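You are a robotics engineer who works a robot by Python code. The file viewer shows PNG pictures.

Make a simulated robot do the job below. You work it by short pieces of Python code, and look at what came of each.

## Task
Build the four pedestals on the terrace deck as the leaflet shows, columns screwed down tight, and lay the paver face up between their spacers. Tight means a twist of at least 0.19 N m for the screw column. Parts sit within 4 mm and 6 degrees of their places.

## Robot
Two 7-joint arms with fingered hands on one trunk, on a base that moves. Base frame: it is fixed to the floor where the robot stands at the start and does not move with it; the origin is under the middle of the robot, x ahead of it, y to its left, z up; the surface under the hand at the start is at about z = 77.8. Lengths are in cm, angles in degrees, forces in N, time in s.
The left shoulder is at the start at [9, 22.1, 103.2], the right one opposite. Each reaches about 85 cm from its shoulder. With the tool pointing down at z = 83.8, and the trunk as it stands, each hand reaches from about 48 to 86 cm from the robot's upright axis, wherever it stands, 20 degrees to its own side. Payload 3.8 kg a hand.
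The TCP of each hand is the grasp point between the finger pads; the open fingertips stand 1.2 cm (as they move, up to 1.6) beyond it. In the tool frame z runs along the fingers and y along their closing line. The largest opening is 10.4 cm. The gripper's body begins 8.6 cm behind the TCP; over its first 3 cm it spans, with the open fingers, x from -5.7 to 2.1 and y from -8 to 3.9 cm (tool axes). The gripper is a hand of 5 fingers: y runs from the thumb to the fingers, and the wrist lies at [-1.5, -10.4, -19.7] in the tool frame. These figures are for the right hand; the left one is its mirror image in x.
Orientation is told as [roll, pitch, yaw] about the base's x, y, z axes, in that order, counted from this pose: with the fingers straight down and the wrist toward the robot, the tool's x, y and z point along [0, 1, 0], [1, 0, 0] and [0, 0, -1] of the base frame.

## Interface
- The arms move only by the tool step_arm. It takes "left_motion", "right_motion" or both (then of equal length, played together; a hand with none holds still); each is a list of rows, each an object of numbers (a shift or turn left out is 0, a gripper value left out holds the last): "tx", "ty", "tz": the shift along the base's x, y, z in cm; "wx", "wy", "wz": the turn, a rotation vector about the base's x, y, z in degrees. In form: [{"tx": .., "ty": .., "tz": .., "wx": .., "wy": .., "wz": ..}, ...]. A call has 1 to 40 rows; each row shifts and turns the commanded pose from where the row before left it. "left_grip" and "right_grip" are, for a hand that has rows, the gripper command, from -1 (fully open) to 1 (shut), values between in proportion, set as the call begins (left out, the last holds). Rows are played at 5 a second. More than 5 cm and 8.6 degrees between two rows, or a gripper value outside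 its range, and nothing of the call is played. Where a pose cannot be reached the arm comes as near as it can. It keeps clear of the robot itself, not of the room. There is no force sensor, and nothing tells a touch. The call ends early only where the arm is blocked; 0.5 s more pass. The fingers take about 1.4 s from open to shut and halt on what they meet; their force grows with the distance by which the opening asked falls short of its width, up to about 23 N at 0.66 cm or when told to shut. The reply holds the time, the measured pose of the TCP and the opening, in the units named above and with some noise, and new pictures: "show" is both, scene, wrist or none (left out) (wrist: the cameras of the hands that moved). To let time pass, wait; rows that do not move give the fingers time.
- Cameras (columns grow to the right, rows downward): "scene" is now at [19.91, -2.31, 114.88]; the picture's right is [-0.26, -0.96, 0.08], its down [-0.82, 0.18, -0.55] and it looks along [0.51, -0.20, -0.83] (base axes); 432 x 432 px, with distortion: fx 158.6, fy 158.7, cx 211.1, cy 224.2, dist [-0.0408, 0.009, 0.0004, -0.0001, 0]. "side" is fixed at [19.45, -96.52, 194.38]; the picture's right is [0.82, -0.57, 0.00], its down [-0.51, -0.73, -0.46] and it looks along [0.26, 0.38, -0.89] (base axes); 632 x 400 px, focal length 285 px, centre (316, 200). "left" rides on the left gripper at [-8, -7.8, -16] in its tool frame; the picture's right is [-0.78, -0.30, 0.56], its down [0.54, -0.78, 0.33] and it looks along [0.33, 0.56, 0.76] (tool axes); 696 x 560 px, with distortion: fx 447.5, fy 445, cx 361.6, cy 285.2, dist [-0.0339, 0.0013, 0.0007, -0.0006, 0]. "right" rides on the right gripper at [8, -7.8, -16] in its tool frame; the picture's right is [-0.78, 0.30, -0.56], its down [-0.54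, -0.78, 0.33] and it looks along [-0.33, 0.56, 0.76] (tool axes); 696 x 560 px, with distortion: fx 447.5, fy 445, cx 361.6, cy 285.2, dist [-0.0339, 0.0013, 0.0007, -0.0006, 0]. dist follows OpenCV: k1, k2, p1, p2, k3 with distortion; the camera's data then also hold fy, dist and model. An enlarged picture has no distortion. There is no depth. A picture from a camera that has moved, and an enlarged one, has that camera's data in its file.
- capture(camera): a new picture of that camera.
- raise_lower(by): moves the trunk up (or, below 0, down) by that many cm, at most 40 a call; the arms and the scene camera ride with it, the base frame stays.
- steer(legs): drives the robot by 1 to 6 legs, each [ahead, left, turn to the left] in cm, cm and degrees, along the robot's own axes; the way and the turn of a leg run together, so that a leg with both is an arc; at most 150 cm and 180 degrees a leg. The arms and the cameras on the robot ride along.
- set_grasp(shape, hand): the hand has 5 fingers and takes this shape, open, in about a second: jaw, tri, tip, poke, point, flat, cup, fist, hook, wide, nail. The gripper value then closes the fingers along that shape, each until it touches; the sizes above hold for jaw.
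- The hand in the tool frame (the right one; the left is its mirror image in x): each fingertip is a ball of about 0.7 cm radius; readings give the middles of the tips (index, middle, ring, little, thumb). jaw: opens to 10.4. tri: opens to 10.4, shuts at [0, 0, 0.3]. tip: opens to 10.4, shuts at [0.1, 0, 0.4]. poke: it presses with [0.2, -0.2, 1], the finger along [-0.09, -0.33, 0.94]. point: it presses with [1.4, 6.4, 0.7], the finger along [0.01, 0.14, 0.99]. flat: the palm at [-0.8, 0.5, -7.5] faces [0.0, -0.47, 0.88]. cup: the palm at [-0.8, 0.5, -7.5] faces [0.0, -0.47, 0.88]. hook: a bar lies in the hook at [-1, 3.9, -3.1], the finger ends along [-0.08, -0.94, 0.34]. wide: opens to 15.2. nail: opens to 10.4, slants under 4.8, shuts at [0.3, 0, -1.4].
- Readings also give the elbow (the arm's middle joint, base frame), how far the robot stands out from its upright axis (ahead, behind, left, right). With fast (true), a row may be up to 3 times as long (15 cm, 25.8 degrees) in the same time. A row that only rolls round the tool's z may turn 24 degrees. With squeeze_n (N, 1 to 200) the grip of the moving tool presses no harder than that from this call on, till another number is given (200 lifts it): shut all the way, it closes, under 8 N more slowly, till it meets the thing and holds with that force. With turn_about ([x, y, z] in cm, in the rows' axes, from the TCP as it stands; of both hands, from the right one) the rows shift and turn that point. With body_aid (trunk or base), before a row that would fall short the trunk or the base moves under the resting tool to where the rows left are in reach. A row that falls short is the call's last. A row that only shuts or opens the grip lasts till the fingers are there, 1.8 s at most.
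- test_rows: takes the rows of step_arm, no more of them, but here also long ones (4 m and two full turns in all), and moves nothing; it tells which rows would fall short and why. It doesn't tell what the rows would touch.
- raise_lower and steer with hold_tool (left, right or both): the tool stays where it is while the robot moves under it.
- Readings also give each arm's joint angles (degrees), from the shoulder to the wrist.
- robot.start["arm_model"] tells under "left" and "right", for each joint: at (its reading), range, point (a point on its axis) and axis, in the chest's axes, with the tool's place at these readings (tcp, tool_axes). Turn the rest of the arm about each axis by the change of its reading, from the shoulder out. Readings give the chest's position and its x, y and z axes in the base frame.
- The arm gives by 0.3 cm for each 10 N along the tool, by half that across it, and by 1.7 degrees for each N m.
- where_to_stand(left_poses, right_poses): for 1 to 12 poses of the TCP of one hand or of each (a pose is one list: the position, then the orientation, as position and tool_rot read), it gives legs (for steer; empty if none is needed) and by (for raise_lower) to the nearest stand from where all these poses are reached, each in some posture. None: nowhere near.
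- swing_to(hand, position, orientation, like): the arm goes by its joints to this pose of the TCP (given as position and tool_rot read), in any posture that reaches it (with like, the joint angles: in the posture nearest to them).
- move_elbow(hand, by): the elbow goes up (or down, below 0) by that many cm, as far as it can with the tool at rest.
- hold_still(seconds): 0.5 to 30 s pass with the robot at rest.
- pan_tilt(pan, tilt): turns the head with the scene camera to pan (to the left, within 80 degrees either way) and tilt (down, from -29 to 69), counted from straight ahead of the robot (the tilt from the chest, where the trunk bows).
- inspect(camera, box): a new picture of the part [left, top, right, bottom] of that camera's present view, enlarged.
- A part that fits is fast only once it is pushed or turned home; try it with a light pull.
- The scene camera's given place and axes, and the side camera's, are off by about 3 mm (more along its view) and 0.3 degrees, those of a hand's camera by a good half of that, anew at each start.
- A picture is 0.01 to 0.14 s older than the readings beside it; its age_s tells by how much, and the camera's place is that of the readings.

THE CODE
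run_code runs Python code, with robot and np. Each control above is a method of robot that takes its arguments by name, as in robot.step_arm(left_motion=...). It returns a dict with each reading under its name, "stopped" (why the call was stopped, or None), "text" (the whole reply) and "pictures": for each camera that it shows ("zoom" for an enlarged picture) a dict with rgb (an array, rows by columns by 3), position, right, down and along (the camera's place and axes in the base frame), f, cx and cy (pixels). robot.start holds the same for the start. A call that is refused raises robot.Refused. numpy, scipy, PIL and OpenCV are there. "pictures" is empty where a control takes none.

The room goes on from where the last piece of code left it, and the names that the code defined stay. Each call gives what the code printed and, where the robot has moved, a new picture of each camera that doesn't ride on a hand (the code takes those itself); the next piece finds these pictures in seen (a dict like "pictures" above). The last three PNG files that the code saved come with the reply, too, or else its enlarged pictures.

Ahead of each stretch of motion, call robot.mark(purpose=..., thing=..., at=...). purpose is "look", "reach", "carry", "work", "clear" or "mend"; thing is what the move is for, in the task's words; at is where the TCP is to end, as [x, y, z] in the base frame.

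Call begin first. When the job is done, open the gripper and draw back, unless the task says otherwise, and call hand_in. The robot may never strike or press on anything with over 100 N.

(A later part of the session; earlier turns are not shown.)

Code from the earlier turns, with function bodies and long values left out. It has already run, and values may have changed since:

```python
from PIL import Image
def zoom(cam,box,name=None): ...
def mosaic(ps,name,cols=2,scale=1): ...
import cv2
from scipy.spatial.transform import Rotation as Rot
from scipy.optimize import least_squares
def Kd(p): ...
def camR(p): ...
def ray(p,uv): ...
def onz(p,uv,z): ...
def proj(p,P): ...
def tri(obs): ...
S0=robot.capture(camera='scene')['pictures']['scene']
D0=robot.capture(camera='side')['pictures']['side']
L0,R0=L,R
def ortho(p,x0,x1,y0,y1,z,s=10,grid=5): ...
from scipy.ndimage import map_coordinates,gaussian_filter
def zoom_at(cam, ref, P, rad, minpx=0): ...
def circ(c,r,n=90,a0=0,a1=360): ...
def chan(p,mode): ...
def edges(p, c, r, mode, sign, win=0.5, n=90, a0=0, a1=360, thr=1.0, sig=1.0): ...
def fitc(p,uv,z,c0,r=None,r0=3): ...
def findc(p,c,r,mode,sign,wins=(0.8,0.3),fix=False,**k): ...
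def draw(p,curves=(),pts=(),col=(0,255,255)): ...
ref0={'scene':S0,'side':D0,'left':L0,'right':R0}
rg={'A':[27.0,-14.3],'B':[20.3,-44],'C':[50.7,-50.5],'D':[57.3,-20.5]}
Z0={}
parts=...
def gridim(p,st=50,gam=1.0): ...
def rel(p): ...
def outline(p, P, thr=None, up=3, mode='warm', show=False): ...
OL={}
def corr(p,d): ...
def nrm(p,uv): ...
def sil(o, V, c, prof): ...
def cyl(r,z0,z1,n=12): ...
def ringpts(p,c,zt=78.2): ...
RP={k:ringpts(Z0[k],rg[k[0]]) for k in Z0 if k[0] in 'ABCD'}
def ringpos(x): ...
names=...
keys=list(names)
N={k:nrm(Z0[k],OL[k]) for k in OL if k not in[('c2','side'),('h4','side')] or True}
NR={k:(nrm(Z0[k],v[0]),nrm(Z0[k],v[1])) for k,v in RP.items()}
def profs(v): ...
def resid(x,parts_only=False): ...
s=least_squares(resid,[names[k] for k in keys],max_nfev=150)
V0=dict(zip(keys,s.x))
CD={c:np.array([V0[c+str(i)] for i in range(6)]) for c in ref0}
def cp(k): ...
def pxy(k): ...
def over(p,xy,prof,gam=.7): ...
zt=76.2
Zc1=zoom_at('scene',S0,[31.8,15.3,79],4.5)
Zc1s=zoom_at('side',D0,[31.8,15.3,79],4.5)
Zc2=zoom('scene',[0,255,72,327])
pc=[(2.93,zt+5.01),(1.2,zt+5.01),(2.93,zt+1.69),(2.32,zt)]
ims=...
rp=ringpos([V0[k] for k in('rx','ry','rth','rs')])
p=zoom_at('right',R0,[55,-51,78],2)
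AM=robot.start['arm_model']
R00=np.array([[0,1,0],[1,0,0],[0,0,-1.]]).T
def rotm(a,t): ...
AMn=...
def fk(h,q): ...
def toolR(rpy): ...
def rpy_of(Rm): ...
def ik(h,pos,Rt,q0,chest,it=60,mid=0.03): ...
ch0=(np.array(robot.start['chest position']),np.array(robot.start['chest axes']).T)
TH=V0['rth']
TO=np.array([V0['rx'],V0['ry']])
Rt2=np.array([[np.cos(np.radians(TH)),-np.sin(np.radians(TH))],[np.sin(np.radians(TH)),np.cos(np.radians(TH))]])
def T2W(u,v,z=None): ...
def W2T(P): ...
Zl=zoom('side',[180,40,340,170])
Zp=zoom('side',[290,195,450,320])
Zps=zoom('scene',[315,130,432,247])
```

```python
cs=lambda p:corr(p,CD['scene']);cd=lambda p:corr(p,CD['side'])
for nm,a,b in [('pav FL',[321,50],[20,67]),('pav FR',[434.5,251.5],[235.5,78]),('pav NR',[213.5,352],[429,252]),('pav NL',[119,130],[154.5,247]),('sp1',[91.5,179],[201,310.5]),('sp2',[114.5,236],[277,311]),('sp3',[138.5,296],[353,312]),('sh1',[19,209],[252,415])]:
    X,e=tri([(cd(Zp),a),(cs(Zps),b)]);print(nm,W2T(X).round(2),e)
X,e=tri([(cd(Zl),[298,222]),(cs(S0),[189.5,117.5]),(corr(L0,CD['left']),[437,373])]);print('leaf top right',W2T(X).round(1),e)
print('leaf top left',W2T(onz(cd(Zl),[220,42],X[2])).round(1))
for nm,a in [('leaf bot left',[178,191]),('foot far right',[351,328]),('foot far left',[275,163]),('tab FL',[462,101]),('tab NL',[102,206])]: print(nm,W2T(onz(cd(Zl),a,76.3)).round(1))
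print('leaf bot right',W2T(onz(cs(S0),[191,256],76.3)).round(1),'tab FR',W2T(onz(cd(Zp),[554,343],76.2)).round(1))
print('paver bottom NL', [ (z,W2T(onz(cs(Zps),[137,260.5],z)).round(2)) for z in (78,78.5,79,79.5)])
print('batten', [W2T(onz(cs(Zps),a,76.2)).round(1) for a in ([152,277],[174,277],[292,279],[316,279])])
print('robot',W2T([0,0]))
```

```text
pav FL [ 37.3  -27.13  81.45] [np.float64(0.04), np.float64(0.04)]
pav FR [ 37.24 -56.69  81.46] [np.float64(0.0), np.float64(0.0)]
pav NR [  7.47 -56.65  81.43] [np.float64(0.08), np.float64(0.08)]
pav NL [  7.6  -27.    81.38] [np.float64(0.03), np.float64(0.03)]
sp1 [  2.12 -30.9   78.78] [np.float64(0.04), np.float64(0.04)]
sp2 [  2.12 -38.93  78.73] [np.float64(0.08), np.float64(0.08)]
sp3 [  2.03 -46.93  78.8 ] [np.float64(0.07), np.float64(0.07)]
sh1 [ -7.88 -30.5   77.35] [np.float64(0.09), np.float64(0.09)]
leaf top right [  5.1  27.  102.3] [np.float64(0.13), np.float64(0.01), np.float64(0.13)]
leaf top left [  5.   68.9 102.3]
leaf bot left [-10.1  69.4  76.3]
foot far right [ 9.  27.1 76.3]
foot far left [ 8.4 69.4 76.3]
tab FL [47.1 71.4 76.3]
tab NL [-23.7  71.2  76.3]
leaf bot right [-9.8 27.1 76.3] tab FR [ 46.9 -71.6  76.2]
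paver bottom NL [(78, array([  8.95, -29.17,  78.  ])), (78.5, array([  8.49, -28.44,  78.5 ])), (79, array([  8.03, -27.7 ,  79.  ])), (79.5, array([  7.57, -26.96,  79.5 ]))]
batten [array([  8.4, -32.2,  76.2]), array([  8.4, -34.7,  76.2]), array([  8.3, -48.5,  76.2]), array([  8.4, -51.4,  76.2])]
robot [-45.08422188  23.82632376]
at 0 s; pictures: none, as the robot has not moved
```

```python
st=dict(robot.start)
def cur(h): return np.array(st[h+'_position'],float),toolR(st[h+'_tool_rot'])
def rows_between(p0,R0,p1,R1,n):
    d=(np.array(p1)-p0)/n;w=Rot.from_matrix(R1@R0.T).as_rotvec(degrees=True)/n
    return [dict(tx=d[0],ty=d[1],tz=d[2],wx=w[0],wy=w[1],wz=w[2]) for _ in range(n)]
def fl(rows): return [{k:round(float(v),4) for k,v in r.items()} for r in rows]
def test(h,wps,verbose=False):
    p,Rm=cur(h);rows=[]
    for w in wps:
        R1=toolR(w[3:6]);rows+=rows_between(p,Rm,w[:3],R1,1);p,Rm=np.array(w[:3],float),R1
    t=robot.test_rows(**{h+'_motion':fl(rows)})
    return t['text'] if verbose else t['text'].split('\n'+h+' fingertips')[0].replace('\n',' | ')
for k in['b1','b2','b3']:
    for yaw in(-40,-20,0,20,45,70):
        P=pxy(k);q,e,J=ik('right',P+[79.5],toolR([0,0,yaw]),st['right_joint angles'],ch0)
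        print(k,yaw,round(e,2),q.round(0),test('right',[P+[88,0,0,yaw],P+[79.5,0,0,yaw]])[:150])
for k in 'ABCD':
    for yaw in(-40,0,45,90):
        P=list(rp[k]);q,e,J=ik('right',P+[81],toolR([0,0,yaw]),st['right_joint angles'],ch0)
        print(k,yaw,round(e,2),q.round(0),test('right',[P+[88,0,0,yaw],P+[81,0,0,yaw]])[:150])
print(W2T(onz(cd(D0),[0,215],0)),W2T(onz(cd(D0),[100,175],0)))
```

```text
b1 -40 0.0 [ 80.  39. -31.  44.  27. -69.  32.] every row is in reach
b1 -20 0.02 [ 80.  42. -29.  43.  41. -64.   6.] every row is in reach
b1 0 0.02 [ 87.  39. -28.  27.  55. -62. -26.] every row is in reach
b1 20 1.53 [ 95.  36. -26.  12.  62. -65. -56.] right hand would fall short: row 1, 2 (row 1: the arm is stretched; short by 2.5 cm and 1.0 degrees; the last pose is in reach with the trunk moved by
b1 45 5.47 [ 98.  36. -27.   8.  67. -79. -82.] right hand would fall short: row 1, 2 (row 1: the arm is stretched; short by 6.6 cm and 8.0 degrees; no clear posture reaches the last pose from here;
b1 70 8.08 [  99.   36.  -30.   10.   69.  -88. -102.] right hand would fall short: row 1, 2 (row 1: the arm is stretched; short by 10.2 cm and 20.0 degrees; no clear posture reaches the last pose from her
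b2 -40 2.98 [-64. 141.  66.  67.  66. -58.  79.] every row is in reach
b2 -20 0.0 [ 80.  28. -41.  55.  30. -72.  33.] every row is in reach
b2 0 0.0 [ 80.  30. -38.  53.  43. -66.   8.] every row is in reach
b2 20 0.0 [ 84.  28. -36.  42.  57. -66. -22.] every row is in reach
b2 45 1.13 [ 94.  22. -33.  18.  68. -71. -60.] right hand would fall short: row 1, 2 (row 1: joint 2 at its end (1 is at the shoulder); short by 3.0 cm and 3.0 degrees; the last pose is in reach wi
b2 70 4.05 [ 97.  20. -34.  12.  72. -78. -85.] right hand would fall short: row 1, 2 (row 1: joint 2 at its end (1 is at the shoulder); short by 6.9 cm and 11.0 degrees; no clear posture reaches th
b3 -40 20.77 [-66. 141.  90.  96.  46. -73. 102.] right hand would fall short: row 1, 2 (row 1: the arm would meet the other arm; short by 18.9 cm and 13.0 degrees; another posture of the arm reaches 
b3 -20 13.08 [-66. 137.  76. 101.  47. -55.  94.] right hand would fall short: row 1, 2 (row 1: the arm would meet the other arm; short by 16.0 cm and 6.0 degrees; another posture of the arm reaches t
b3 0 7.71 [-66. 146.  72.  89.  58. -44.  72.] right hand would fall short: row 1, 2 (row 1: the arm would meet the other arm; short by 12.1 cm and 0.0 degrees; another posture of the arm reaches t
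b3 20 19.7 [-66. 139.  91.  91.  60. -45.  42.] every row is in reach
b3 45 0.0 [ 85.   9. -50.  51.  60. -66. -16.] every row is in reach
b3 70 0.02 [ 97.  -4. -44.  14.  74. -72. -61.] every row is in reach
A -40 6.99 [ -65.  147.   77.  143.   85. -115.  158.] right hand would fall short: row 1, 2 (row 1: joint 4 at its end (1 is at the shoulder); short by 23.9 cm and 25.0 degrees; the last pose is in reach 
A 0 10.59 [-51. 144.  70. 143.  81. -92. 107.] right hand would fall short: row 1, 2 (row 1: joint 4 at its end (1 is at the shoulder); short by 22.5 cm and 0.0 degrees; the last pose is in reach w
A 45 8.9 [ 18.  66.  -5. 143.  86. -79.   4.] right hand would fall short: row 1, 2 (row 1: joint 4 at its end (1 is at the shoulder); short by 19.5 cm and 23.0 degrees; the last pose is in reach 
A 90 3.57 [ 16.  66.  -4. 143. 102. -81. -38.] right hand would fall short: row 1, 2 (row 1: joint 4 at its end (1 is at the shoulder); short by 12.7 cm and 30.0 degrees; the last pose is in reach 
B -40 5.29 [ -21.   12.   80.  144.   61. -102.    7.] right hand would fall short: row 1, 2 (row 1: joint 4, 6 at its end (1 is at the shoulder); short by 10.5 cm and 15.0 degrees; the last pose is in rea
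B 0 2.5 [-24.  12.  83. 138.  83. -99. -28.] right hand would fall short: row 1, 2 (row 1: joint 4 at its end (1 is at the shoulder); short by 2.3 cm and 0.0 degrees; the last pose is in reach wi
B 45 0.0 [ -20.   22.   78.  130.   95. -115.  -58.] every row is in reach
B 90 0.0 [ -41.   42.   73.  121.  111. -113.  -92.] every row is in reach
C -40 0.0 [ 17.  54.  19. 111.  33. -90.  40.] every row is in reach
C 0 0.0 [ 18.  49.  29. 102.  55. -85.  -9.] every row is in reach
C 45 0.0 [ 32.  58.  16.  80.  83. -94. -56.] every row is in reach
C 90 0.0 [  70.   61.  -27.   51.   95. -112. -101.] every row is in reach
D -40 0.0 [  65.   40.  -46.  112.   25. -111.   79.] every row is in reach
D 0 0.0 [ 56.  50. -36. 117.  41. -85.  43.] every row is in reach
D 45 0.0 [ 55.  50. -28. 105.  71. -76. -12.] every row is in reach
D 90 0.0 [ 67.  41. -33.  82.  90. -95. -62.] every row is in reach
[-189.15177793  106.93083658    0.        ] [-1.17724863e+02  1.14891021e+02 -2.84217094e-14]
at 0 s; pictures: scene, side
```

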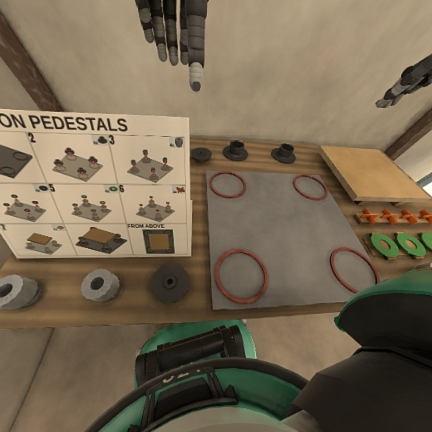

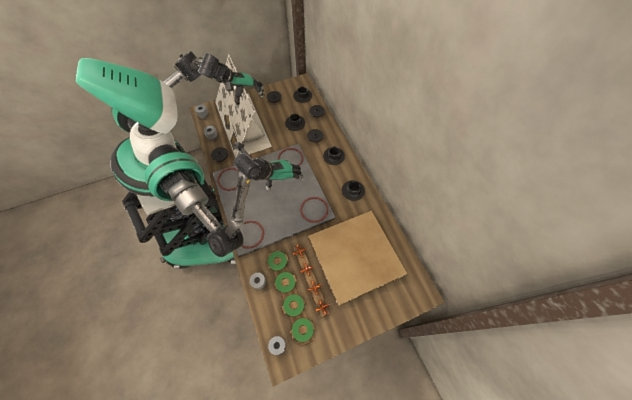

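```python
from scipy.spatial.transform import Slerp
CMD={h:[np.array(st[h+'_position'],float),toolR(st[h+'_tool_rot'])] for h in('left','right')}
LOG=[]
def upd(r,quiet=False,hs=('left','right')):
    for k,v in r.items():
        if k not in('pictures','text','stopped'): st[k]=v
    LOG.append({k:v for k,v in r.items() if k!='pictures'})
    if r.get('stopped'): print('STOPPED:',r['stopped'])
    if not quiet:
        for h in hs: print(h,st[h+'_position'],st[h+'_tool_rot'],'open',st[h+'_opening'],'cmd',CMD[h][0].round(2),rpy_of(CMD[h][1]).round(1),'t',st['clock'])
    return r
def sync(hs=('left','right')):
    for h in hs: CMD[h]=list(cur(h))
def path(p0,R0,wps,v=3.5,wv=7.5,acc=1.2,blend=3.0,vend=None):
    # dense polyline through the waypoints [x,y,z,roll,pitch,yaw], corners rounded, eased in and out; gives poses at 5 Hz
    P=[np.array(p0,float)]+[np.array(w[:3],float) for w in wps];Rs=[R0]
    for w in wps: Rs.append(Rs[-1] if len(w)==3 else (toolR(w[3:6]) if len(w)==6 else w[3]))
    Q=Rot.from_matrix(np.array(Rs)).as_quat()
    for i in range(1,len(Q)):
        if Q[i]@Q[i-1]<0: Q[i]*=-1
    ang=[np.degrees(Rot.from_matrix(Rs[i+1]@Rs[i].T).magnitude()) for i in range(len(wps))]
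    Ls=np.array([max(np.linalg.norm(P[i+1]-P[i]),ang[i]*v/wv,1e-4) for i in range(len(wps))]);S=np.r_[0,np.cumsum(Ls)]
    sl=Slerp(S,Rot.from_quat(Q));P=np.array(P)
    def lin(s):
        s=np.clip(s,0,S[-1]);q=sl(s).as_quat();qq=np.array([np.interp(s,S,Q[:,j]) for j in range(4)])
        return np.r_[[np.interp(s,S,P[:,j]) for j in range(3)],q*np.sign(q@qq)]
    def at(s):
        for i in range(1,len(S)-1):
            b=min(blend,Ls[i-1]*.49,Ls[i]*.49)
            if abs(s-S[i])<b:
                t=(s-S[i]+b)/(2*b);return (1-t)**2*lin(S[i]-b)+2*t*(1-t)*lin(S[i])+t*t*lin(S[i]+b)
        return lin(s)
    ss=np.linspace(0,S[-1],400);a2=acc if vend is None else vend
    vv=np.minimum(v,np.minimum(np.sqrt(2*acc*ss),np.sqrt(2*a2*(S[-1]-ss))));vm=np.maximum((vv[1:]+vv[:-1])/2,1e-4)
    T=np.r_[0,np.cumsum(np.diff(ss)/vm)];n=max(1,int(np.ceil(T[-1])))
    return lambda m=n:[(x[:3],Rot.from_quat(x[3:]).as_matrix()) for x in (at(np.interp(T[-1]*k/m,T,ss)) for k in range(1,m+1))],n
def torows(p,Rm,poses):
    rows=[]
    for p1,R1 in poses: rows+=rows_between(p,Rm,p1,R1,1);p,Rm=p1,R1
    return fl(rows)
def play(poses,grip={},squeeze=None,dry=False,quiet=False,**kw):
    rows={h:torows(*CMD[h],ps) for h,ps in poses.items()};n=len(next(iter(rows.values())))
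    t=robot.test_rows(**{h+'_motion':r[:40] for h,r in rows.items()}) if kw.pop('check',True) else {'text':'every row is in reach'}
    if dry or 'every row is in reach' not in t['text']:
        print(n,'rows:',t['text'][:420])
        if dry: return
        raise RuntimeError('not in reach')
    for i in range(0,n,40):
        a={h+'_motion':r[i:i+40] for h,r in rows.items()}
        for h,g in grip.items(): a[h+'_grip']=float(g)
        if squeeze: a['squeeze_n']=squeeze
        r=robot.step_arm(**a,**kw)
        for h in rows: CMD[h]=list(poses[h][min(i+39,n-1)])
        upd(r,quiet or i+40<n,tuple(rows))
        if r['stopped']: sync(tuple(rows));raise RuntimeError('stopped: '+r['text'][:500])
    return r
def G(op): return float(np.clip(1-2*op/10.4,-1,1))
def go(h,wps,op=None,squeeze=None,dry=False,pad=0,quiet=False,check=True,**k):
    f,n=path(*CMD[h],wps,**k);ps=f();ps+=[ps[-1]]*pad
    return play({h:ps},{} if op is None else {h:G(op)},squeeze,dry,quiet,check=check)
def go2(wl,wr,opl=None,opr=None,squeeze=None,dry=False,pad=0,quiet=False,check=True,**k):
    fa,na=path(*CMD['left'],wl,**k);fb,nb=path(*CMD['right'],wr,**k);n=max(na,nb);a,b=fa(n),fb(n)
    g={h:G(o) for h,o in(('left',opl),('right',opr)) if o is not None}
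    return play({'left':a+[a[-1]]*pad,'right':b+[b[-1]]*pad},g,squeeze,dry,quiet,check=check)
def grip(h,op,squeeze=None,n=1):
    r=play({h:[tuple(CMD[h])]*n},{h:G(op)},squeeze,check=False);print(' tips',st[h+'_fingertips']);return r
def cap(cam): return robot.capture(camera=cam)['pictures'][cam]
def save(p,name='a.png'): Image.fromarray(p['rgb'] if isinstance(p,dict) else p).save(name)
def mark(purpose,thing,at): robot.mark(purpose=purpose,thing=thing,at=[round(float(a),1) for a in at[:3]])
b=pxy('b1')
mark('reach','pedestal base',b+[79.5])
r=upd(robot.set_grasp(shape='tri',hand='right'));print(r['text'])
go('right',[[b[0]-4,b[1]+.8,90,0,0,-18],b+[84.5,0,0,-20]],op=8.4)
print(st['right_fingertips'],st['right_joint angles'],st['right_elbow'],st['chest position'])
p=cap('right');save(p);print({a:b for a,b in p.items() if a!='rgb'})
```

```text
left [49.12, -7.16, 109.29] [0.0, 0.0, 0.1] open 10.36 cmd [ 49.12  -7.17 109.29] [0.  0.  0.1] t 0.9
right [40.5, -45.88, 106.07] [0.0, 0.0, -0.1] open 10.2 cmd [ 40.5  -45.88 106.07] [ 0.   0.  -0.1] t 0.9
clock: 0.9
left_position: [49.12, -7.16, 109.29]
left_tool_rot: [0.0, 0.0, 0.1]
left_opening: 10.36
left_shape: jaw
left_fingertips: [[-0.56, 5.83, 0.29], [1.1, 5.9, 0.35], [2.86, 5.99, 0.0], [4.27, 5.78, -1.87], [-0.05, -5.91, 0.16]]
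left_joint angles: [120.4, 5.4, -60.2, 89.8, 64.5, -115.2, 72.5]
left_elbow: [37.16, 22.56, 111.74]
right_position: [40.5, -45.88, 106.07]
right_tool_rot: [0.0, 0.0, -0.1]
right_opening: 10.2
right_shape: tri
right_fingertips: [[0.87, 5.76, 0.34], [-0.91, 5.88, 0.41], [-2.46, -0.67, -5.03], [-3.61, -0.88, -5.55], [0.02, -5.89, 0.18]]
right_joint angles: [31.7, 74.3, 40.6, 111.5, 82.4, -111.9, 11.8]
right_elbow: [13.12, -50.53, 98.13]
trunk travel left (down, up): [-12.5, 33.1]
robot x, y, heading: [-0.32, -0.28, -0.2]
stands out: [56.8, 31.6, 30.0, 57.1]
chest position: [5.18, 0.07, 104.34]
chest axes: [[0.9593, 0.0, -0.2825], [0.0, 1.0, 0.0001], [0.2825, -0.0001, 0.9593]]
head pan, tilt: [-15.8, 40.9]
right [72.06, -52.71, 84.38] [0.0, 0.1, -19.6] open 8.36 cmd [ 71.92 -52.66  84.5 ] [  0.   0. -20.] t 4.5
[[0.91, 4.91, 0.46], [-0.85, 4.93, 0.47], [-2.5, -0.62, -5.49], [-3.69, -0.88, -6.2], [0.01, -5.0, 0.27]] [-51.7, 135.1, 38.3, 43.6, 120.7, -42.0, 10.7] [30.45, -41.26, 109.16] [5.17, 0.05, 104.19]
{'position': array([ 67.54, -42.58, 100.39]), 'right': array([ 0.019 , -0.8309,  0.5562]), 'down': array([-0.9121, -0.2423, -0.3307]), 'along': array([ 0.4095, -0.5009, -0.7625]), 'f': 447.5, 'cx': 361.6, 'cy': 285.2, 'fy': 445.0, 'dist': array([-0.0339,  0.0013,  0.0007, -0.0006,  0.    ]), 'model': 'radial', 'age_s': 0.045}
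at 5 s; pictures: scene, side, a.png
```

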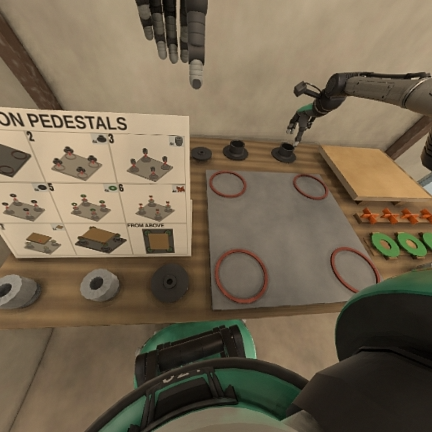

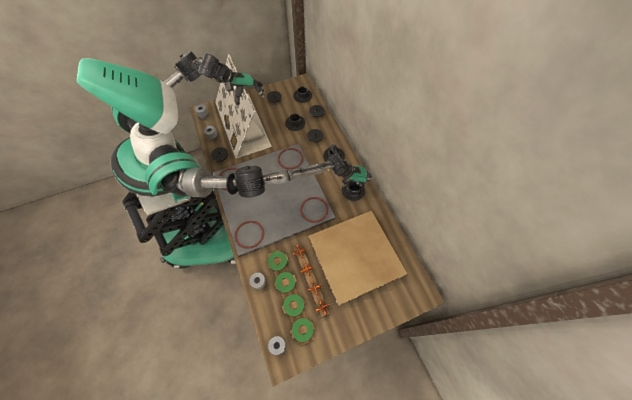

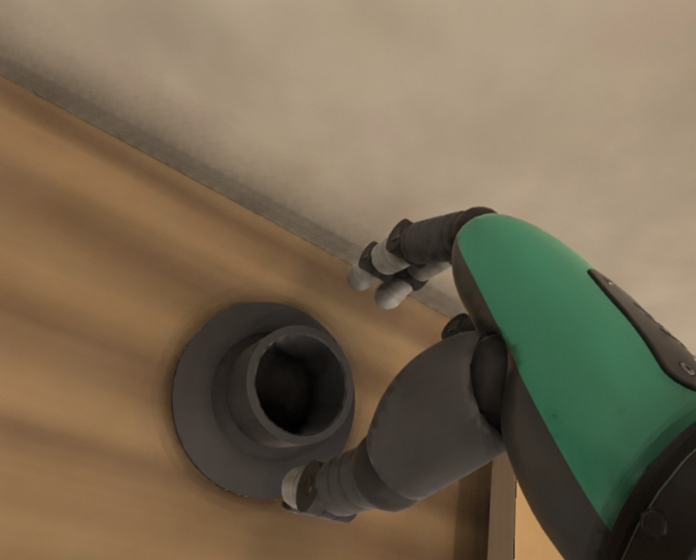

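```python
def basis(tilt):
    return Rot.from_rotvec(np.radians([tilt[0],tilt[1],0])).as_matrix()
def cedges(p,g,c,B,r,dz,angs,sign,win,thr):
    H,W=g.shape;ts=np.linspace(-win,win,61);out=[]
    for a in np.radians(angs):
        d=B@[np.cos(a),np.sin(a),0]
        uv=proj(p,c+B[:,2]*dz+np.outer(r+ts,d))
        if uv.min()<2 or uv[:,0].max()>W-3 or uv[:,1].max()>H-3: continue
        v=map_coordinates(g,[uv[:,1],uv[:,0]],order=1)
        dd=np.gradient(v)/(np.linalg.norm(uv[-1]-uv[0])/60);dd=np.abs(dd) if sign==0 else dd*sign
        dd=gaussian_filter(dd,1.0);i=int(np.argmax(dd))
        if i<2 or i>58 or dd[i]<thr: continue
        lo=hi=i
        while lo>0 and dd[lo-1]>dd[i]*.6: lo-=1
        while hi<60 and dd[hi+1]>dd[i]*.6: hi+=1
        w=dd[lo:hi+1]-dd[i]*.6;out.append((uv[lo:hi+1]*w[:,None]).sum(0)/w.sum())
    return np.array(out).reshape(-1,2)
def cres(o,V,c,B,r,dz):
    n=B[:,2];c1=c+n*dz;t=((c1-o)@n)/(V@n);return np.linalg.norm(o+V*t[:,None]-c1,axis=1)-r
def fitrev(ps,c0,circles,free='xy',wins=(.5,.2,.1),tilt=(0,0),thr=.5,show=None,verbose=True,name=''):
    # circles: (r,dz,half arc start,end relative to the direction away from the camera,channel,sign)
    if isinstance(ps,dict): ps=[ps]
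    c=np.array(c0,float);tilt=np.array(tilt,float);gs=[{m:gaussian_filter(chan(p,m),1.2) for m in {k[4] for k in circles}} for p in ps]
    def unpack(x):
        cc=c.copy();tt=tilt.copy();cc[:2]=x[:2];i=2
        if 'z' in free: cc[2]=x[i];i+=1
        if 't' in free: tt=x[i:i+2]
        return cc,tt
    for win in wins:
        B=basis(tilt);E=[]
        for j,(p,g) in enumerate(zip(ps,gs)):
            d=c[:2]-p['position'][:2];az=np.degrees(np.arctan2(d[1],d[0]))
            for i,(r,dz,a0,a1,m,sg) in enumerate(circles):
                uv=cedges(p,g[m],c,B,r,dz,az+np.arange(a0,a1,4.),sg,min(win,r*.6),thr)
                if len(uv): E.append((j,i,uv,np.array(p['position']),ray(p,uv),r,dz))
        def f(x):
            cc,tt=unpack(x);B=basis(tt);return np.concatenate([cres(o,V,cc,B,r,dz) for j,i,uv,o,V,r,dz in E])
        x0=list(c[:2])+([c[2]] if 'z' in free else [])+(list(tilt) if 't' in free else [])
        s=least_squares(f,x0,loss='cauchy',f_scale=max(.02,win/8));c,tilt=unpack(s.x)
    B=basis(tilt);info=[];pts=[[] for _ in ps];inl=[]
    for j,i,uv,o,V,r,dz in E:
        e=cres(o,V,c,B,r,dz);ok=abs(e)<.05;info.append('%d/%d:%.3f'%(ok.sum(),len(e),np.median(e)));pts[j].append(uv[ok]);inl.append((j,i,uv[ok]))
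    if verbose: print(name,free,c.round(2),tilt.round(1) if 't' in free else '',' '.join(info))
    ims=[]
    for j,p in enumerate(ps):
        q=dict(p);q['rgb']=(255*(p['rgb']/255.)**.75).astype(np.uint8)
        ims.append(draw(q,[c+(circ([0,0,k[1]],k[0],100))@B.T for k in circles],pts[j]))
    if show is not None: show+=ims
    return dict(c=c,tilt=tilt,inl=inl,ps=ps,circles=circles)
def hz(cam,P,rad):
    ref=cap(cam);return corr(zoom_at(cam,ref,P,rad),CD[cam])
MB=[(2.5,3.9,0,360,'log',1),(2.96,3.9,110,250,'log',-1),(5.46,.3,-80,80,'log',1),(5.46,.05,110,250,'log',1)]
ims=[]
p=hz('right',b+[78],6.5)
f1=fitrev(p,b+[76.2],MB,'xy',show=ims);f2=fitrev(p,f1['c'],MB,'xyz',show=ims);f3=fitrev(p,f1['c'],MB,'xyzt')
mosaic(ims,'a.png')
print(CD)
```

```text
xy [ 72.3  -52.63  76.2 ]  74/82:-0.007 26/28:-0.012 33/38:0.014 19/28:0.033
 xyz [ 72.29 -52.62  76.24]  73/85:-0.012 26/28:-0.019 34/37:0.005 20/29:0.025
 xyzt [ 72.28 -52.6   76.27] [0.1 0.1] 71/85:-0.012 27/28:-0.013 32/38:0.008 21/30:0.017
{'scene': array([ 0.07039252, -0.15544948, -0.24236351, -0.27522589, -0.0221209 ,
       -0.13797846]), 'side': array([ 0.27667872,  0.16472192,  0.2824823 , -0.00940419, -0.04432801,
        0.18491978]), 'left': array([-0.0097584 ,  0.30339797, -0.02366874, -0.23481777,  0.13243358,
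        0.41358884]), 'right': array([ 0.12642454, -0.12825101, -0.05408001, -0.00509758,  0.02387906,
        0.06900886])}
at 5 s; pictures: a.png
```

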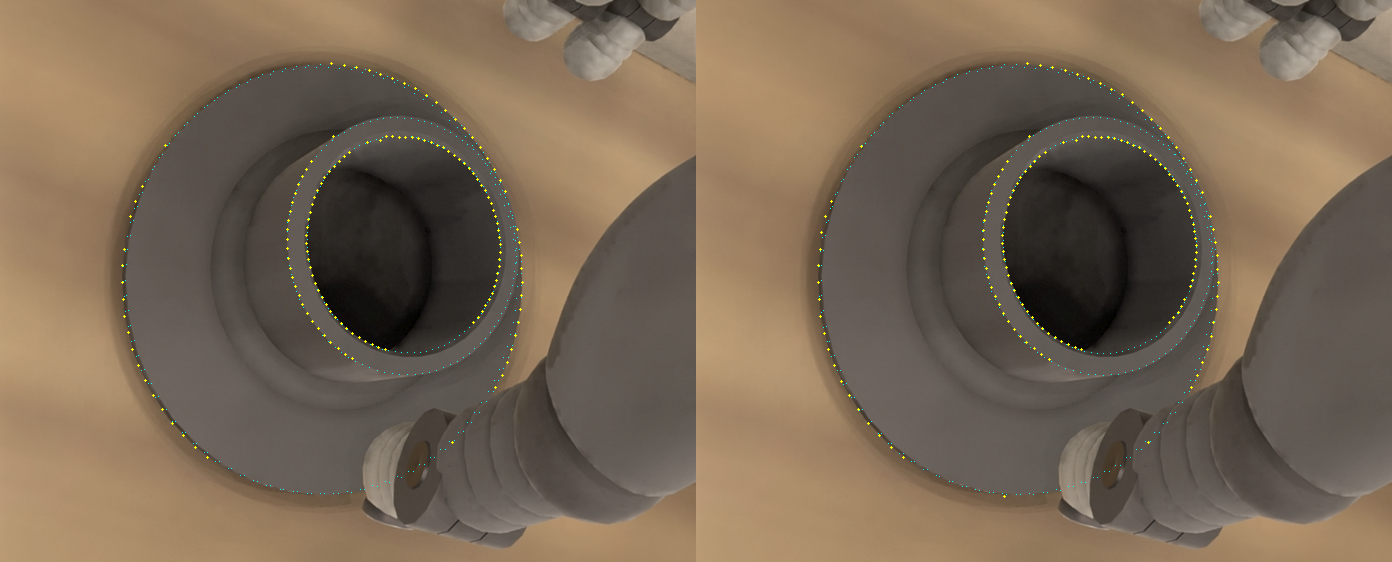

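```python
MB=[(2.48,3.9,0,360,'log',1),(2.95,3.9,110,250,'log',-1),(5.47,.3,-80,80,'log',1),(5.49,.05,110,250,'log',1)]
def toolpos(h,P):
    p,Rm=cur(h);return Rm.T@(np.array(P)-p)
off=np.array(st['right_position'])-CMD['right'][0]
tgt=np.array([72.25,-52.63,79.2])-off
go('right',[tgt])
grip('right',0,squeeze=200)
ims=[]
p=hz('right',[72.25,-52.63,78],6.5)
f1=fitrev(p,[72.25,-52.63,76.2],MB,'xy',show=ims);f2=fitrev(p,f1['c'],MB,'xyz');f3=fitrev(p,f1['c'],MB,'xyzt')
print(toolpos('right',f3['c']))
mosaic(ims+[cap('right')],'a.png')
```

```text
right [72.04, -52.6, 79.34] [0.0, 0.0, -19.6] open 8.36 cmd [ 72.11 -52.58  79.32] [  0.   0. -20.] t 6.0
right [72.05, -52.6, 79.34] [0.0, 0.1, -19.6] open 4.84 cmd [ 72.11 -52.58  79.32] [  0.   0. -20.] t 7.9
 tips [[0.86, 3.23, 0.44], [-0.91, 3.29, 0.35], [-2.51, -0.76, -6.0], [-3.7, -0.83, -6.62], [-0.06, -3.23, 0.24]]
 xy [ 72.22 -52.7   76.2 ]  61/68:0.013 25/28:-0.018 10/12:0.001 26/31:0.014
 xyz [ 72.18 -52.67  76.29]  60/67:0.008 25/29:-0.013 11/14:-0.008 28/33:0.000
 xyzt [ 72.18 -52.67  76.29] [-0.1  0.1] 60/68:0.007 25/29:-0.015 10/15:-0.002 28/33:0.002
[-0.02310734  0.15140728  3.04518445]
at 8 s; pictures: scene, side, a.png
```

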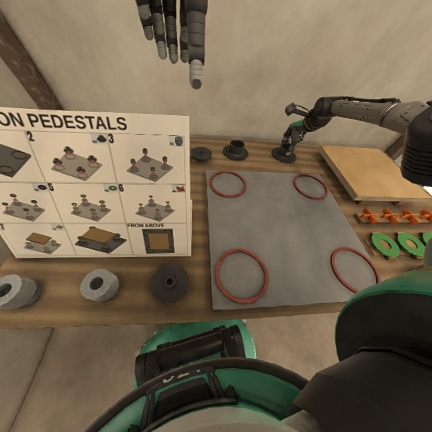

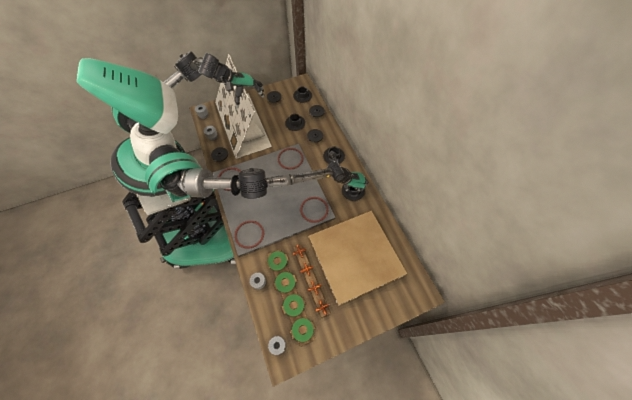

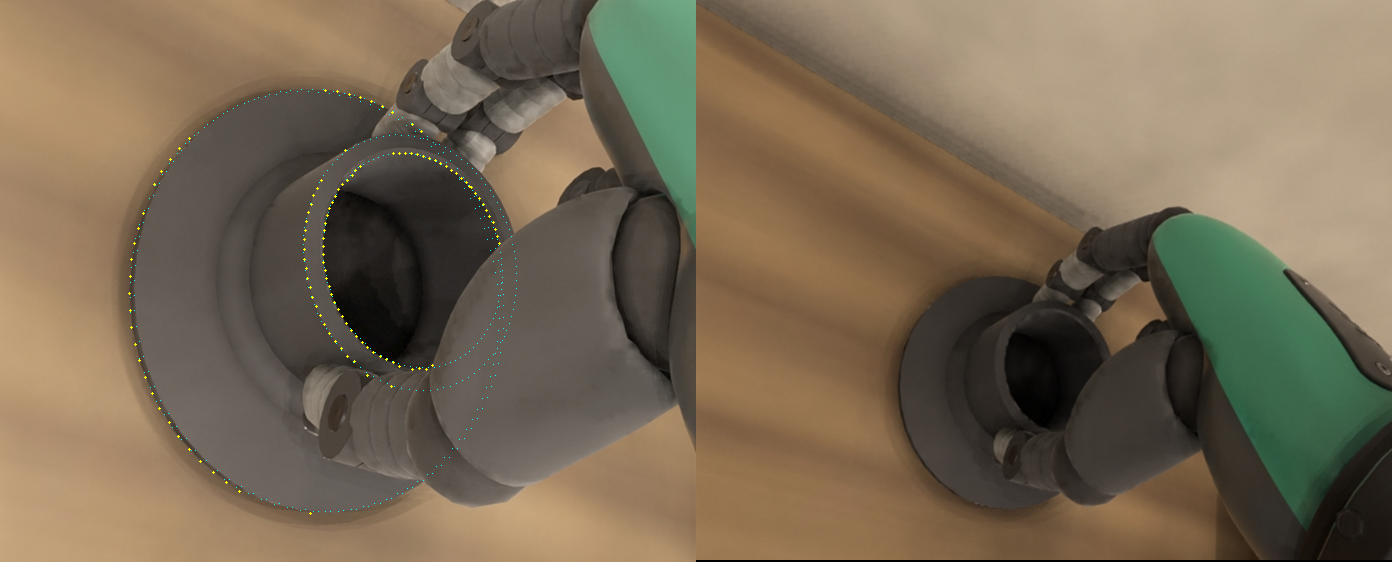

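```python
HELD={'right':toolpos('right',f3['c'])}
def heldpos(h):
    p,Rm=cur(h);return p+Rm@HELD[h]
MR=[(6.27,0,-85,85,'red',-1),(5.55,0,95,265,'red',1)]
C=rp['C']
mark('carry','pedestal base',list(C)+[81])
p0=CMD['right'][0]
go('right',[p0+[-.5,0,6.5],[C[0]+.5,C[1],86,0,0,0],[C[0]-.15,C[1],83.2,0,0,0]])
ims=[]
p=hz('right',list(C)+[79],7.5)
fb=fitrev(p,heldpos('right'),MB,'xyzt',show=ims,name='base');print(toolpos('right',fb['c']))
fr=fitrev(p,list(C)+[78.17],MR,'xy',show=ims,name='ring');fr2=fitrev(p,fr['c'],MR,'xyz',name='ring')
p=hz('scene',list(C)+[79],8)
fbs=fitrev(p,fb['c'],MB,'xy',show=ims,name='base scene');frs=fitrev(p,list(C)+[78.17],MR,'xy',show=ims,name='ring scene')
mosaic(ims,'a.png')
```

```text
right [50.32, -50.87, 83.26] [0.1, -0.1, 0.0] open 4.65 cmd [ 50.54 -50.89  83.2 ] [0. 0. 0.] t 10.8
base xyzt [ 50.24 -50.62  80.76] [2.7 1.2] 55/67:0.007 22/25:-0.010 14/20:-0.013 7/14:0.025
[ 0.24748856 -0.08733346  2.50050263]
ring xy [ 50.94 -50.9   78.17]  7/13:0.011 32/34:-0.001
ring xyz [ 50.88 -50.89  78.36]  12/15:-0.005 34/35:0.000
base scene xy [ 49.79 -50.23  80.76]  58/63:-0.004 12/24:-0.049 14/15:-0.002 9/11:-0.006
ring scene xy [ 50.68 -50.91  78.17]  14/17:-0.004 43/43:-0.002
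at 11 s; pictures: scene, side, a.png
```

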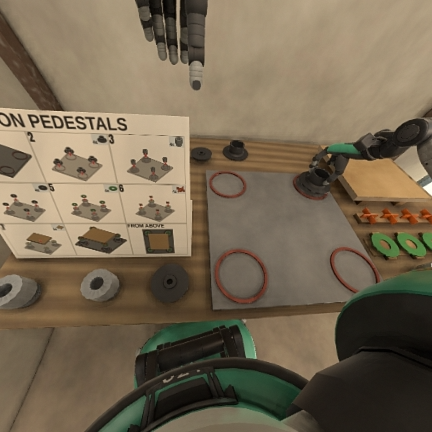

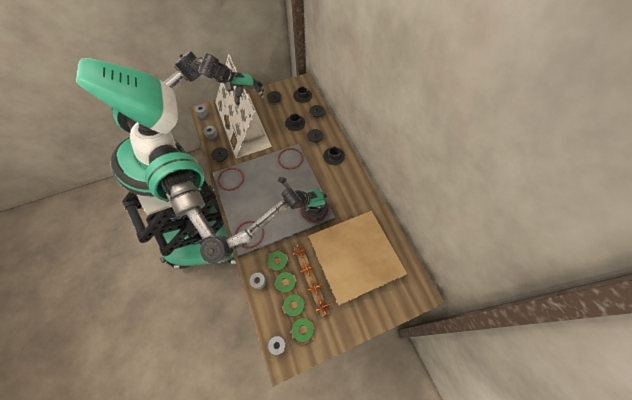

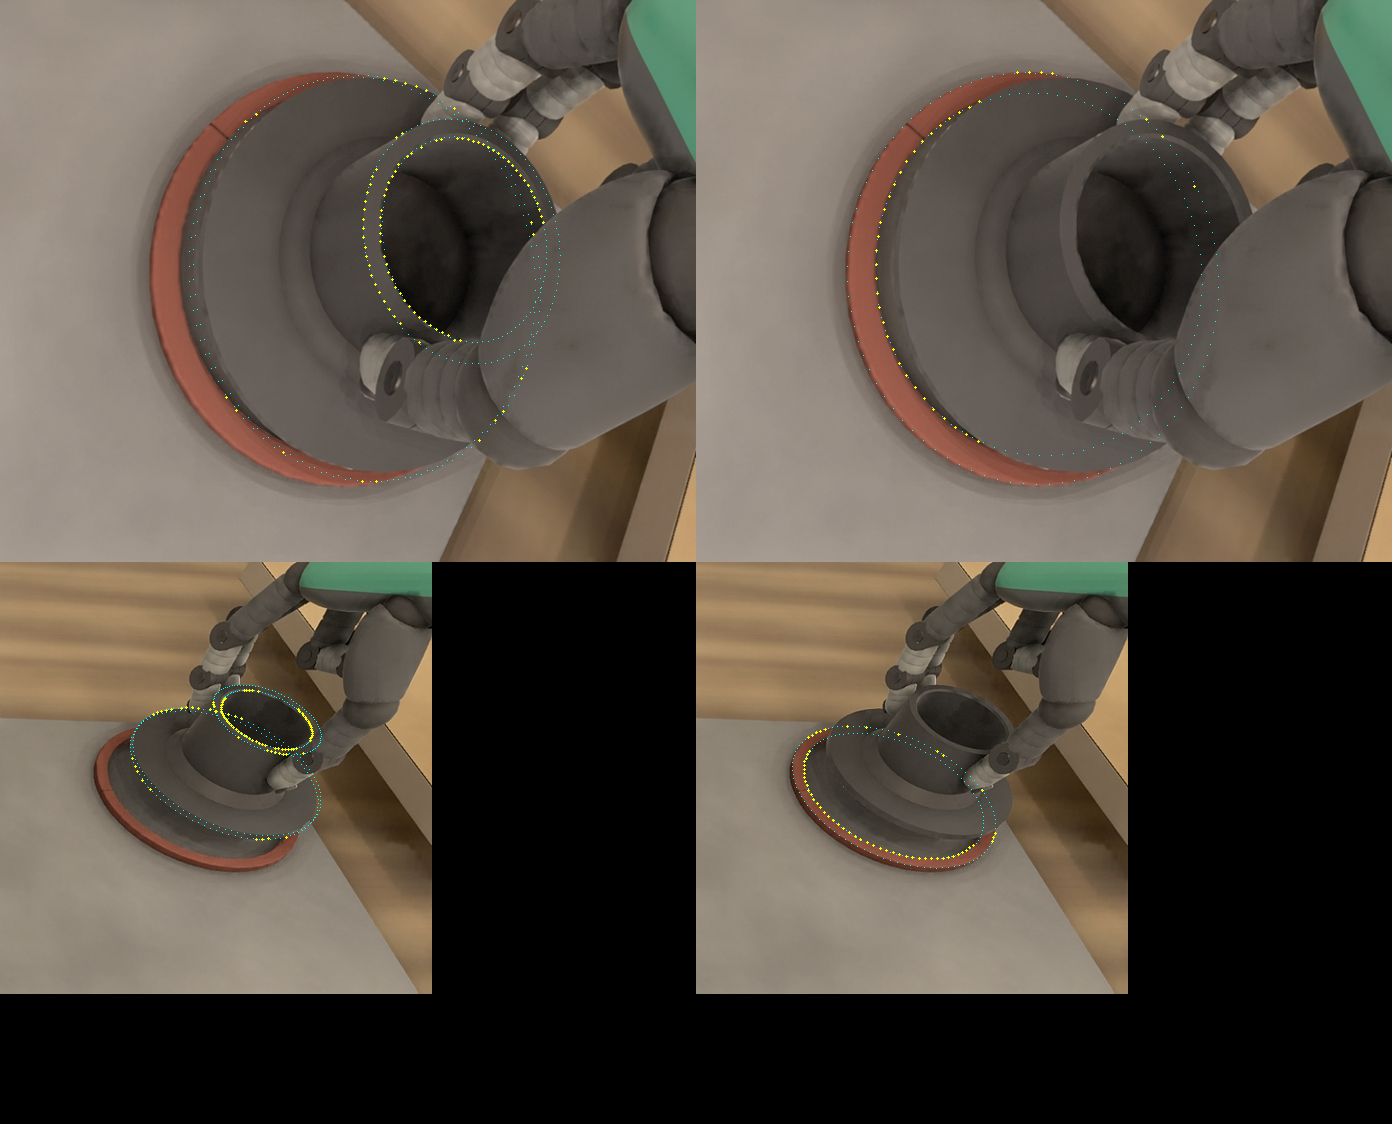

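```python
MR=[(6.27,0,-85,85,'red',-1),(5.55,0,95,265,'red',1),(6.25,0,95,265,'warm',-1),(5.6,0,-85,85,'warm',1)]
def shifted(p,d):
    q=dict(p);q['position']=np.array(p['position'])+d;return q
def align(cam,c,M,rad=7.5,at=None,free='xy',show=None,wins=(.6,.25,.1),p=None):
    if p is None: p=hz(cam,c if at is None else at,rad)
    f=fitrev(p,c,M,free,wins=wins,name='align '+cam,show=show)
    return shifted(p,np.array(c)-f['c'])
cC=np.r_[C,78.17]
PS=[align(c,cC,MR,at=cC+[0,0,1.5]) for c in('right','scene','side')]
fitrev(PS[0],cC,MR,'xyz')
MB=[(2.48,3.9,0,360,'log',1),(2.95,3.9,110,250,'log',-1),(5.45,.3,-180,180,'log',0)]
ims=[]
f=fitrev(PS,[50.45,-50.85,80.45],MB[:2],'xyz',wins=(.4,.2,.1))
f=fitrev(PS,f['c'],MB,'xyzt',wins=(.25,.15,.1),show=ims);print(toolpos('right',f['c']))
mosaic(ims,'a.png')
```

```text
align right xy [ 50.9  -50.89  78.17]  9/12:0.037 32/34:-0.023 40/43:0.015 1/2:-0.039
align scene xy [ 50.7  -50.89  78.17]  9/14:-0.005 42/42:-0.007 37/37:0.007 8/9:-0.002
align side xy [ 50.63 -50.96  78.17]  13/15:0.009 15/16:-0.039 43/43:0.004 14/16:0.001
 xyz [ 50.65 -50.87  78.41]  12/15:0.006 34/36:-0.008 43/43:0.005 1/1:-0.008
 xyz [ 50.33 -51.02  80.26]  44/64:0.023 23/27:-0.030 34/61:0.001 28/31:-0.012 30/39:-0.026 2/3:0.016
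 xyzt [ 50.35 -50.94  80.2 ] [ 0.8 -0.1] 42/61:-0.009 7/25:-0.058 22/44:0.042 61/73:-0.001 13/22:-0.040 52/61:0.024 29/41:-0.027 3/4:0.031 40/57:0.010
[-0.07708643  0.02142497  3.06323256]
at 11 s; pictures: a.png
```

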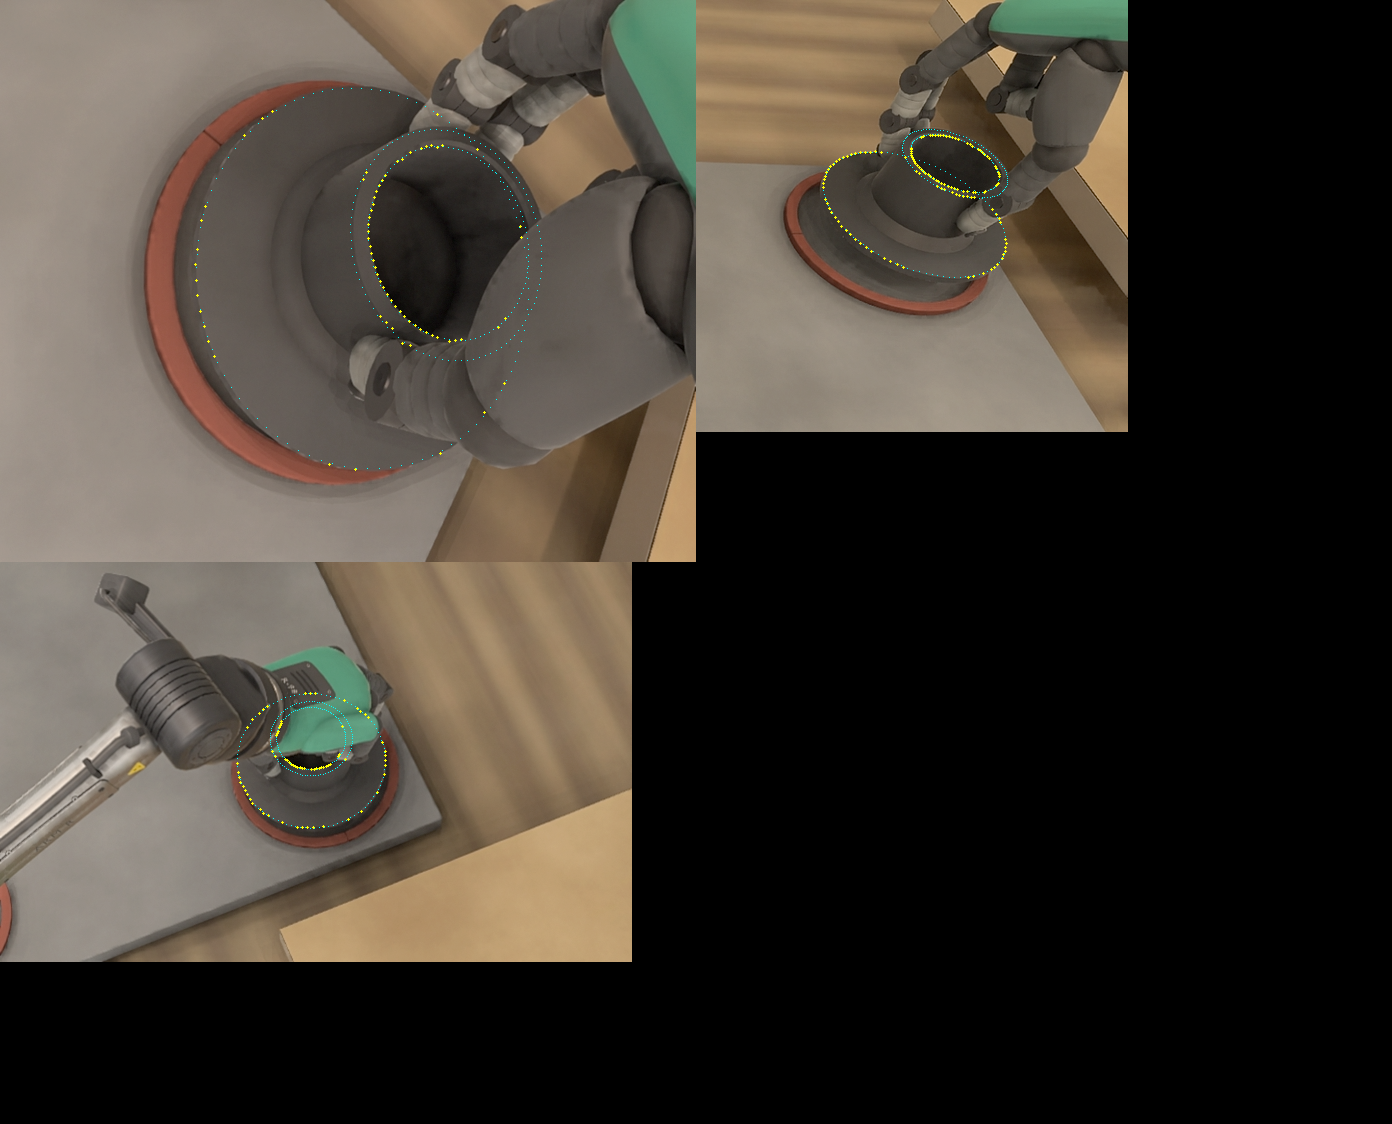

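```python
PS[0]=align('right',cC,MR,free='xyz',p=PS[0])
f=fitrev(PS,f['c'],MB,'xyzt',wins=(.25,.15,.1));print(toolpos('right',f['c']))
d=np.r_[C,77.8]-f['c'];print(d)
p0=CMD['right'][0]
go('right',[p0+[d[0],d[1],-1.0],p0+[d[0],d[1],d[2]-.15]],v=1.2,acc=.6,blend=.5)
PS=[align(c,cC,MR,at=cC+[0,0,1],free='xyz' if c=='right' else 'xy') for c in('right','scene','side')]
ims=[];f=fitrev(PS,np.r_[C,77.8],MB,'xyzt',wins=(.3,.15,.1),show=ims);print(toolpos('right',f['c']))
mosaic([PS[0],PS[1]],'a.png')
```

```text
align right xyz [ 50.65 -50.87  78.41]  12/15:0.006 34/36:-0.008 43/43:0.005 1/1:-0.008
 xyzt [ 50.3  -50.89  80.21] [ 1.1 -0.1] 58/65:0.006 25/28:-0.023 46/63:0.003 76/84:-0.007 18/26:-0.047 68/71:0.019 29/40:-0.025 3/5:0.007 33/51:-0.006
[-0.02213905 -0.02312938  3.05084679]
[ 0.38363842 -0.0072681  -2.40908349]
right [50.9, -50.76, 81.1] [0.2, -0.5, 0.0] open 4.68 cmd [ 50.92 -50.9   80.64] [0. 0. 0.] t 12.0
align right xyz [ 50.76 -51.01  78.16]  13/19:-0.004 42/43:-0.017 43/43:0.012 7/9:0.025
align scene xy [ 50.68 -50.91  78.17]  22/25:-0.004 5/18:-0.071 39/39:0.006 13/14:0.014
align side xy [ 50.65 -50.95  78.17]  12/20:-0.003 10/15:-0.033 43/43:0.002 11/12:0.020
 xyzt [ 50.77 -50.99  77.72] [-0.1  1.4] 34/54:0.025 25/28:-0.006 50/59:-0.010 27/36:-0.031 8/10:-0.012 37/51:0.009 14/19:-0.011 5/13:0.051 45/58:0.002
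[-0.2391451  -0.16154822  3.38176298]
at 12 s; pictures: scene, side, a.png
```

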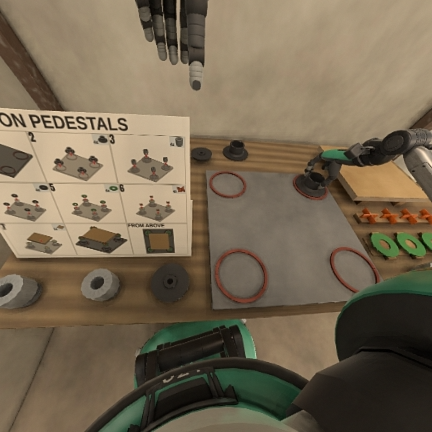

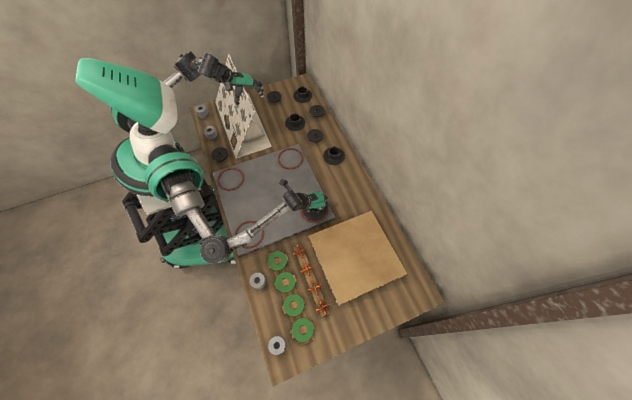

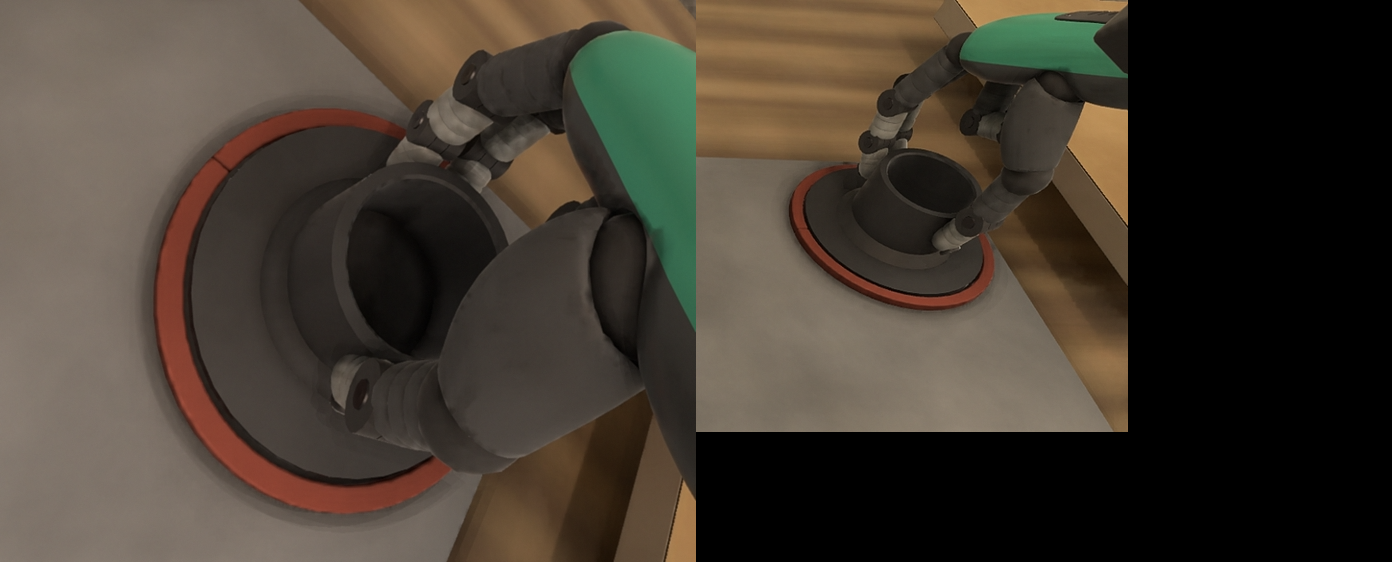

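```python
p1=hz('right',cC+[-1,4.5,0],2.5);p2=hz('right',cC+[-4.5,1,0],2.5)
p3=hz('scene',cC,4);p4=hz('side',cC,4)
def big(p,s=2,gam=.7): return cv2.resize((255*(p['rgb']/255.)**gam).astype(np.uint8),None,fx=s,fy=s,interpolation=cv2.INTER_CUBIC)
mosaic([big(p1,1),big(p2,1),big(p3,2)[200:760,80:776],big(p4,3)[320:880,600:1296]],'a.png')
p=hz('right',cC+[0,0,1],7.5)
f=fitrev(p,np.r_[C,77.9],MB,'xyzt',wins=(.3,.15,.1));print(toolpos('right',f['c']))
f=fitrev(p,np.r_[C,77.9],MB,'xyz',wins=(.3,.15,.1));print(toolpos('right',f['c']))
fitrev(p,cC,MR,'xyzt');print(p['position'],st['right_position'],st['chest position'])
```

```text
xyzt [ 50.55 -50.78  78.5 ] [0.9 0.5] 55/65:0.005 23/27:-0.015 59/69:-0.001
[-0.02728815 -0.37112579  2.59967718]
 xyz [ 50.72 -50.88  78.31]  55/68:0.006 27/29:-0.018 30/45:0.006
[-0.13227227 -0.20891544  2.79008597]
 xyzt [ 50.77 -51.02  78.22] [-1.1 -0. ] 13/20:-0.019 41/43:-0.013 43/43:0.012 6/10:0.036
[ 43.09589562 -42.99169985  97.18493665] [50.9, -50.76, 81.1] [5.08, 0.09, 104.29]
at 12 s; pictures: a.png
```

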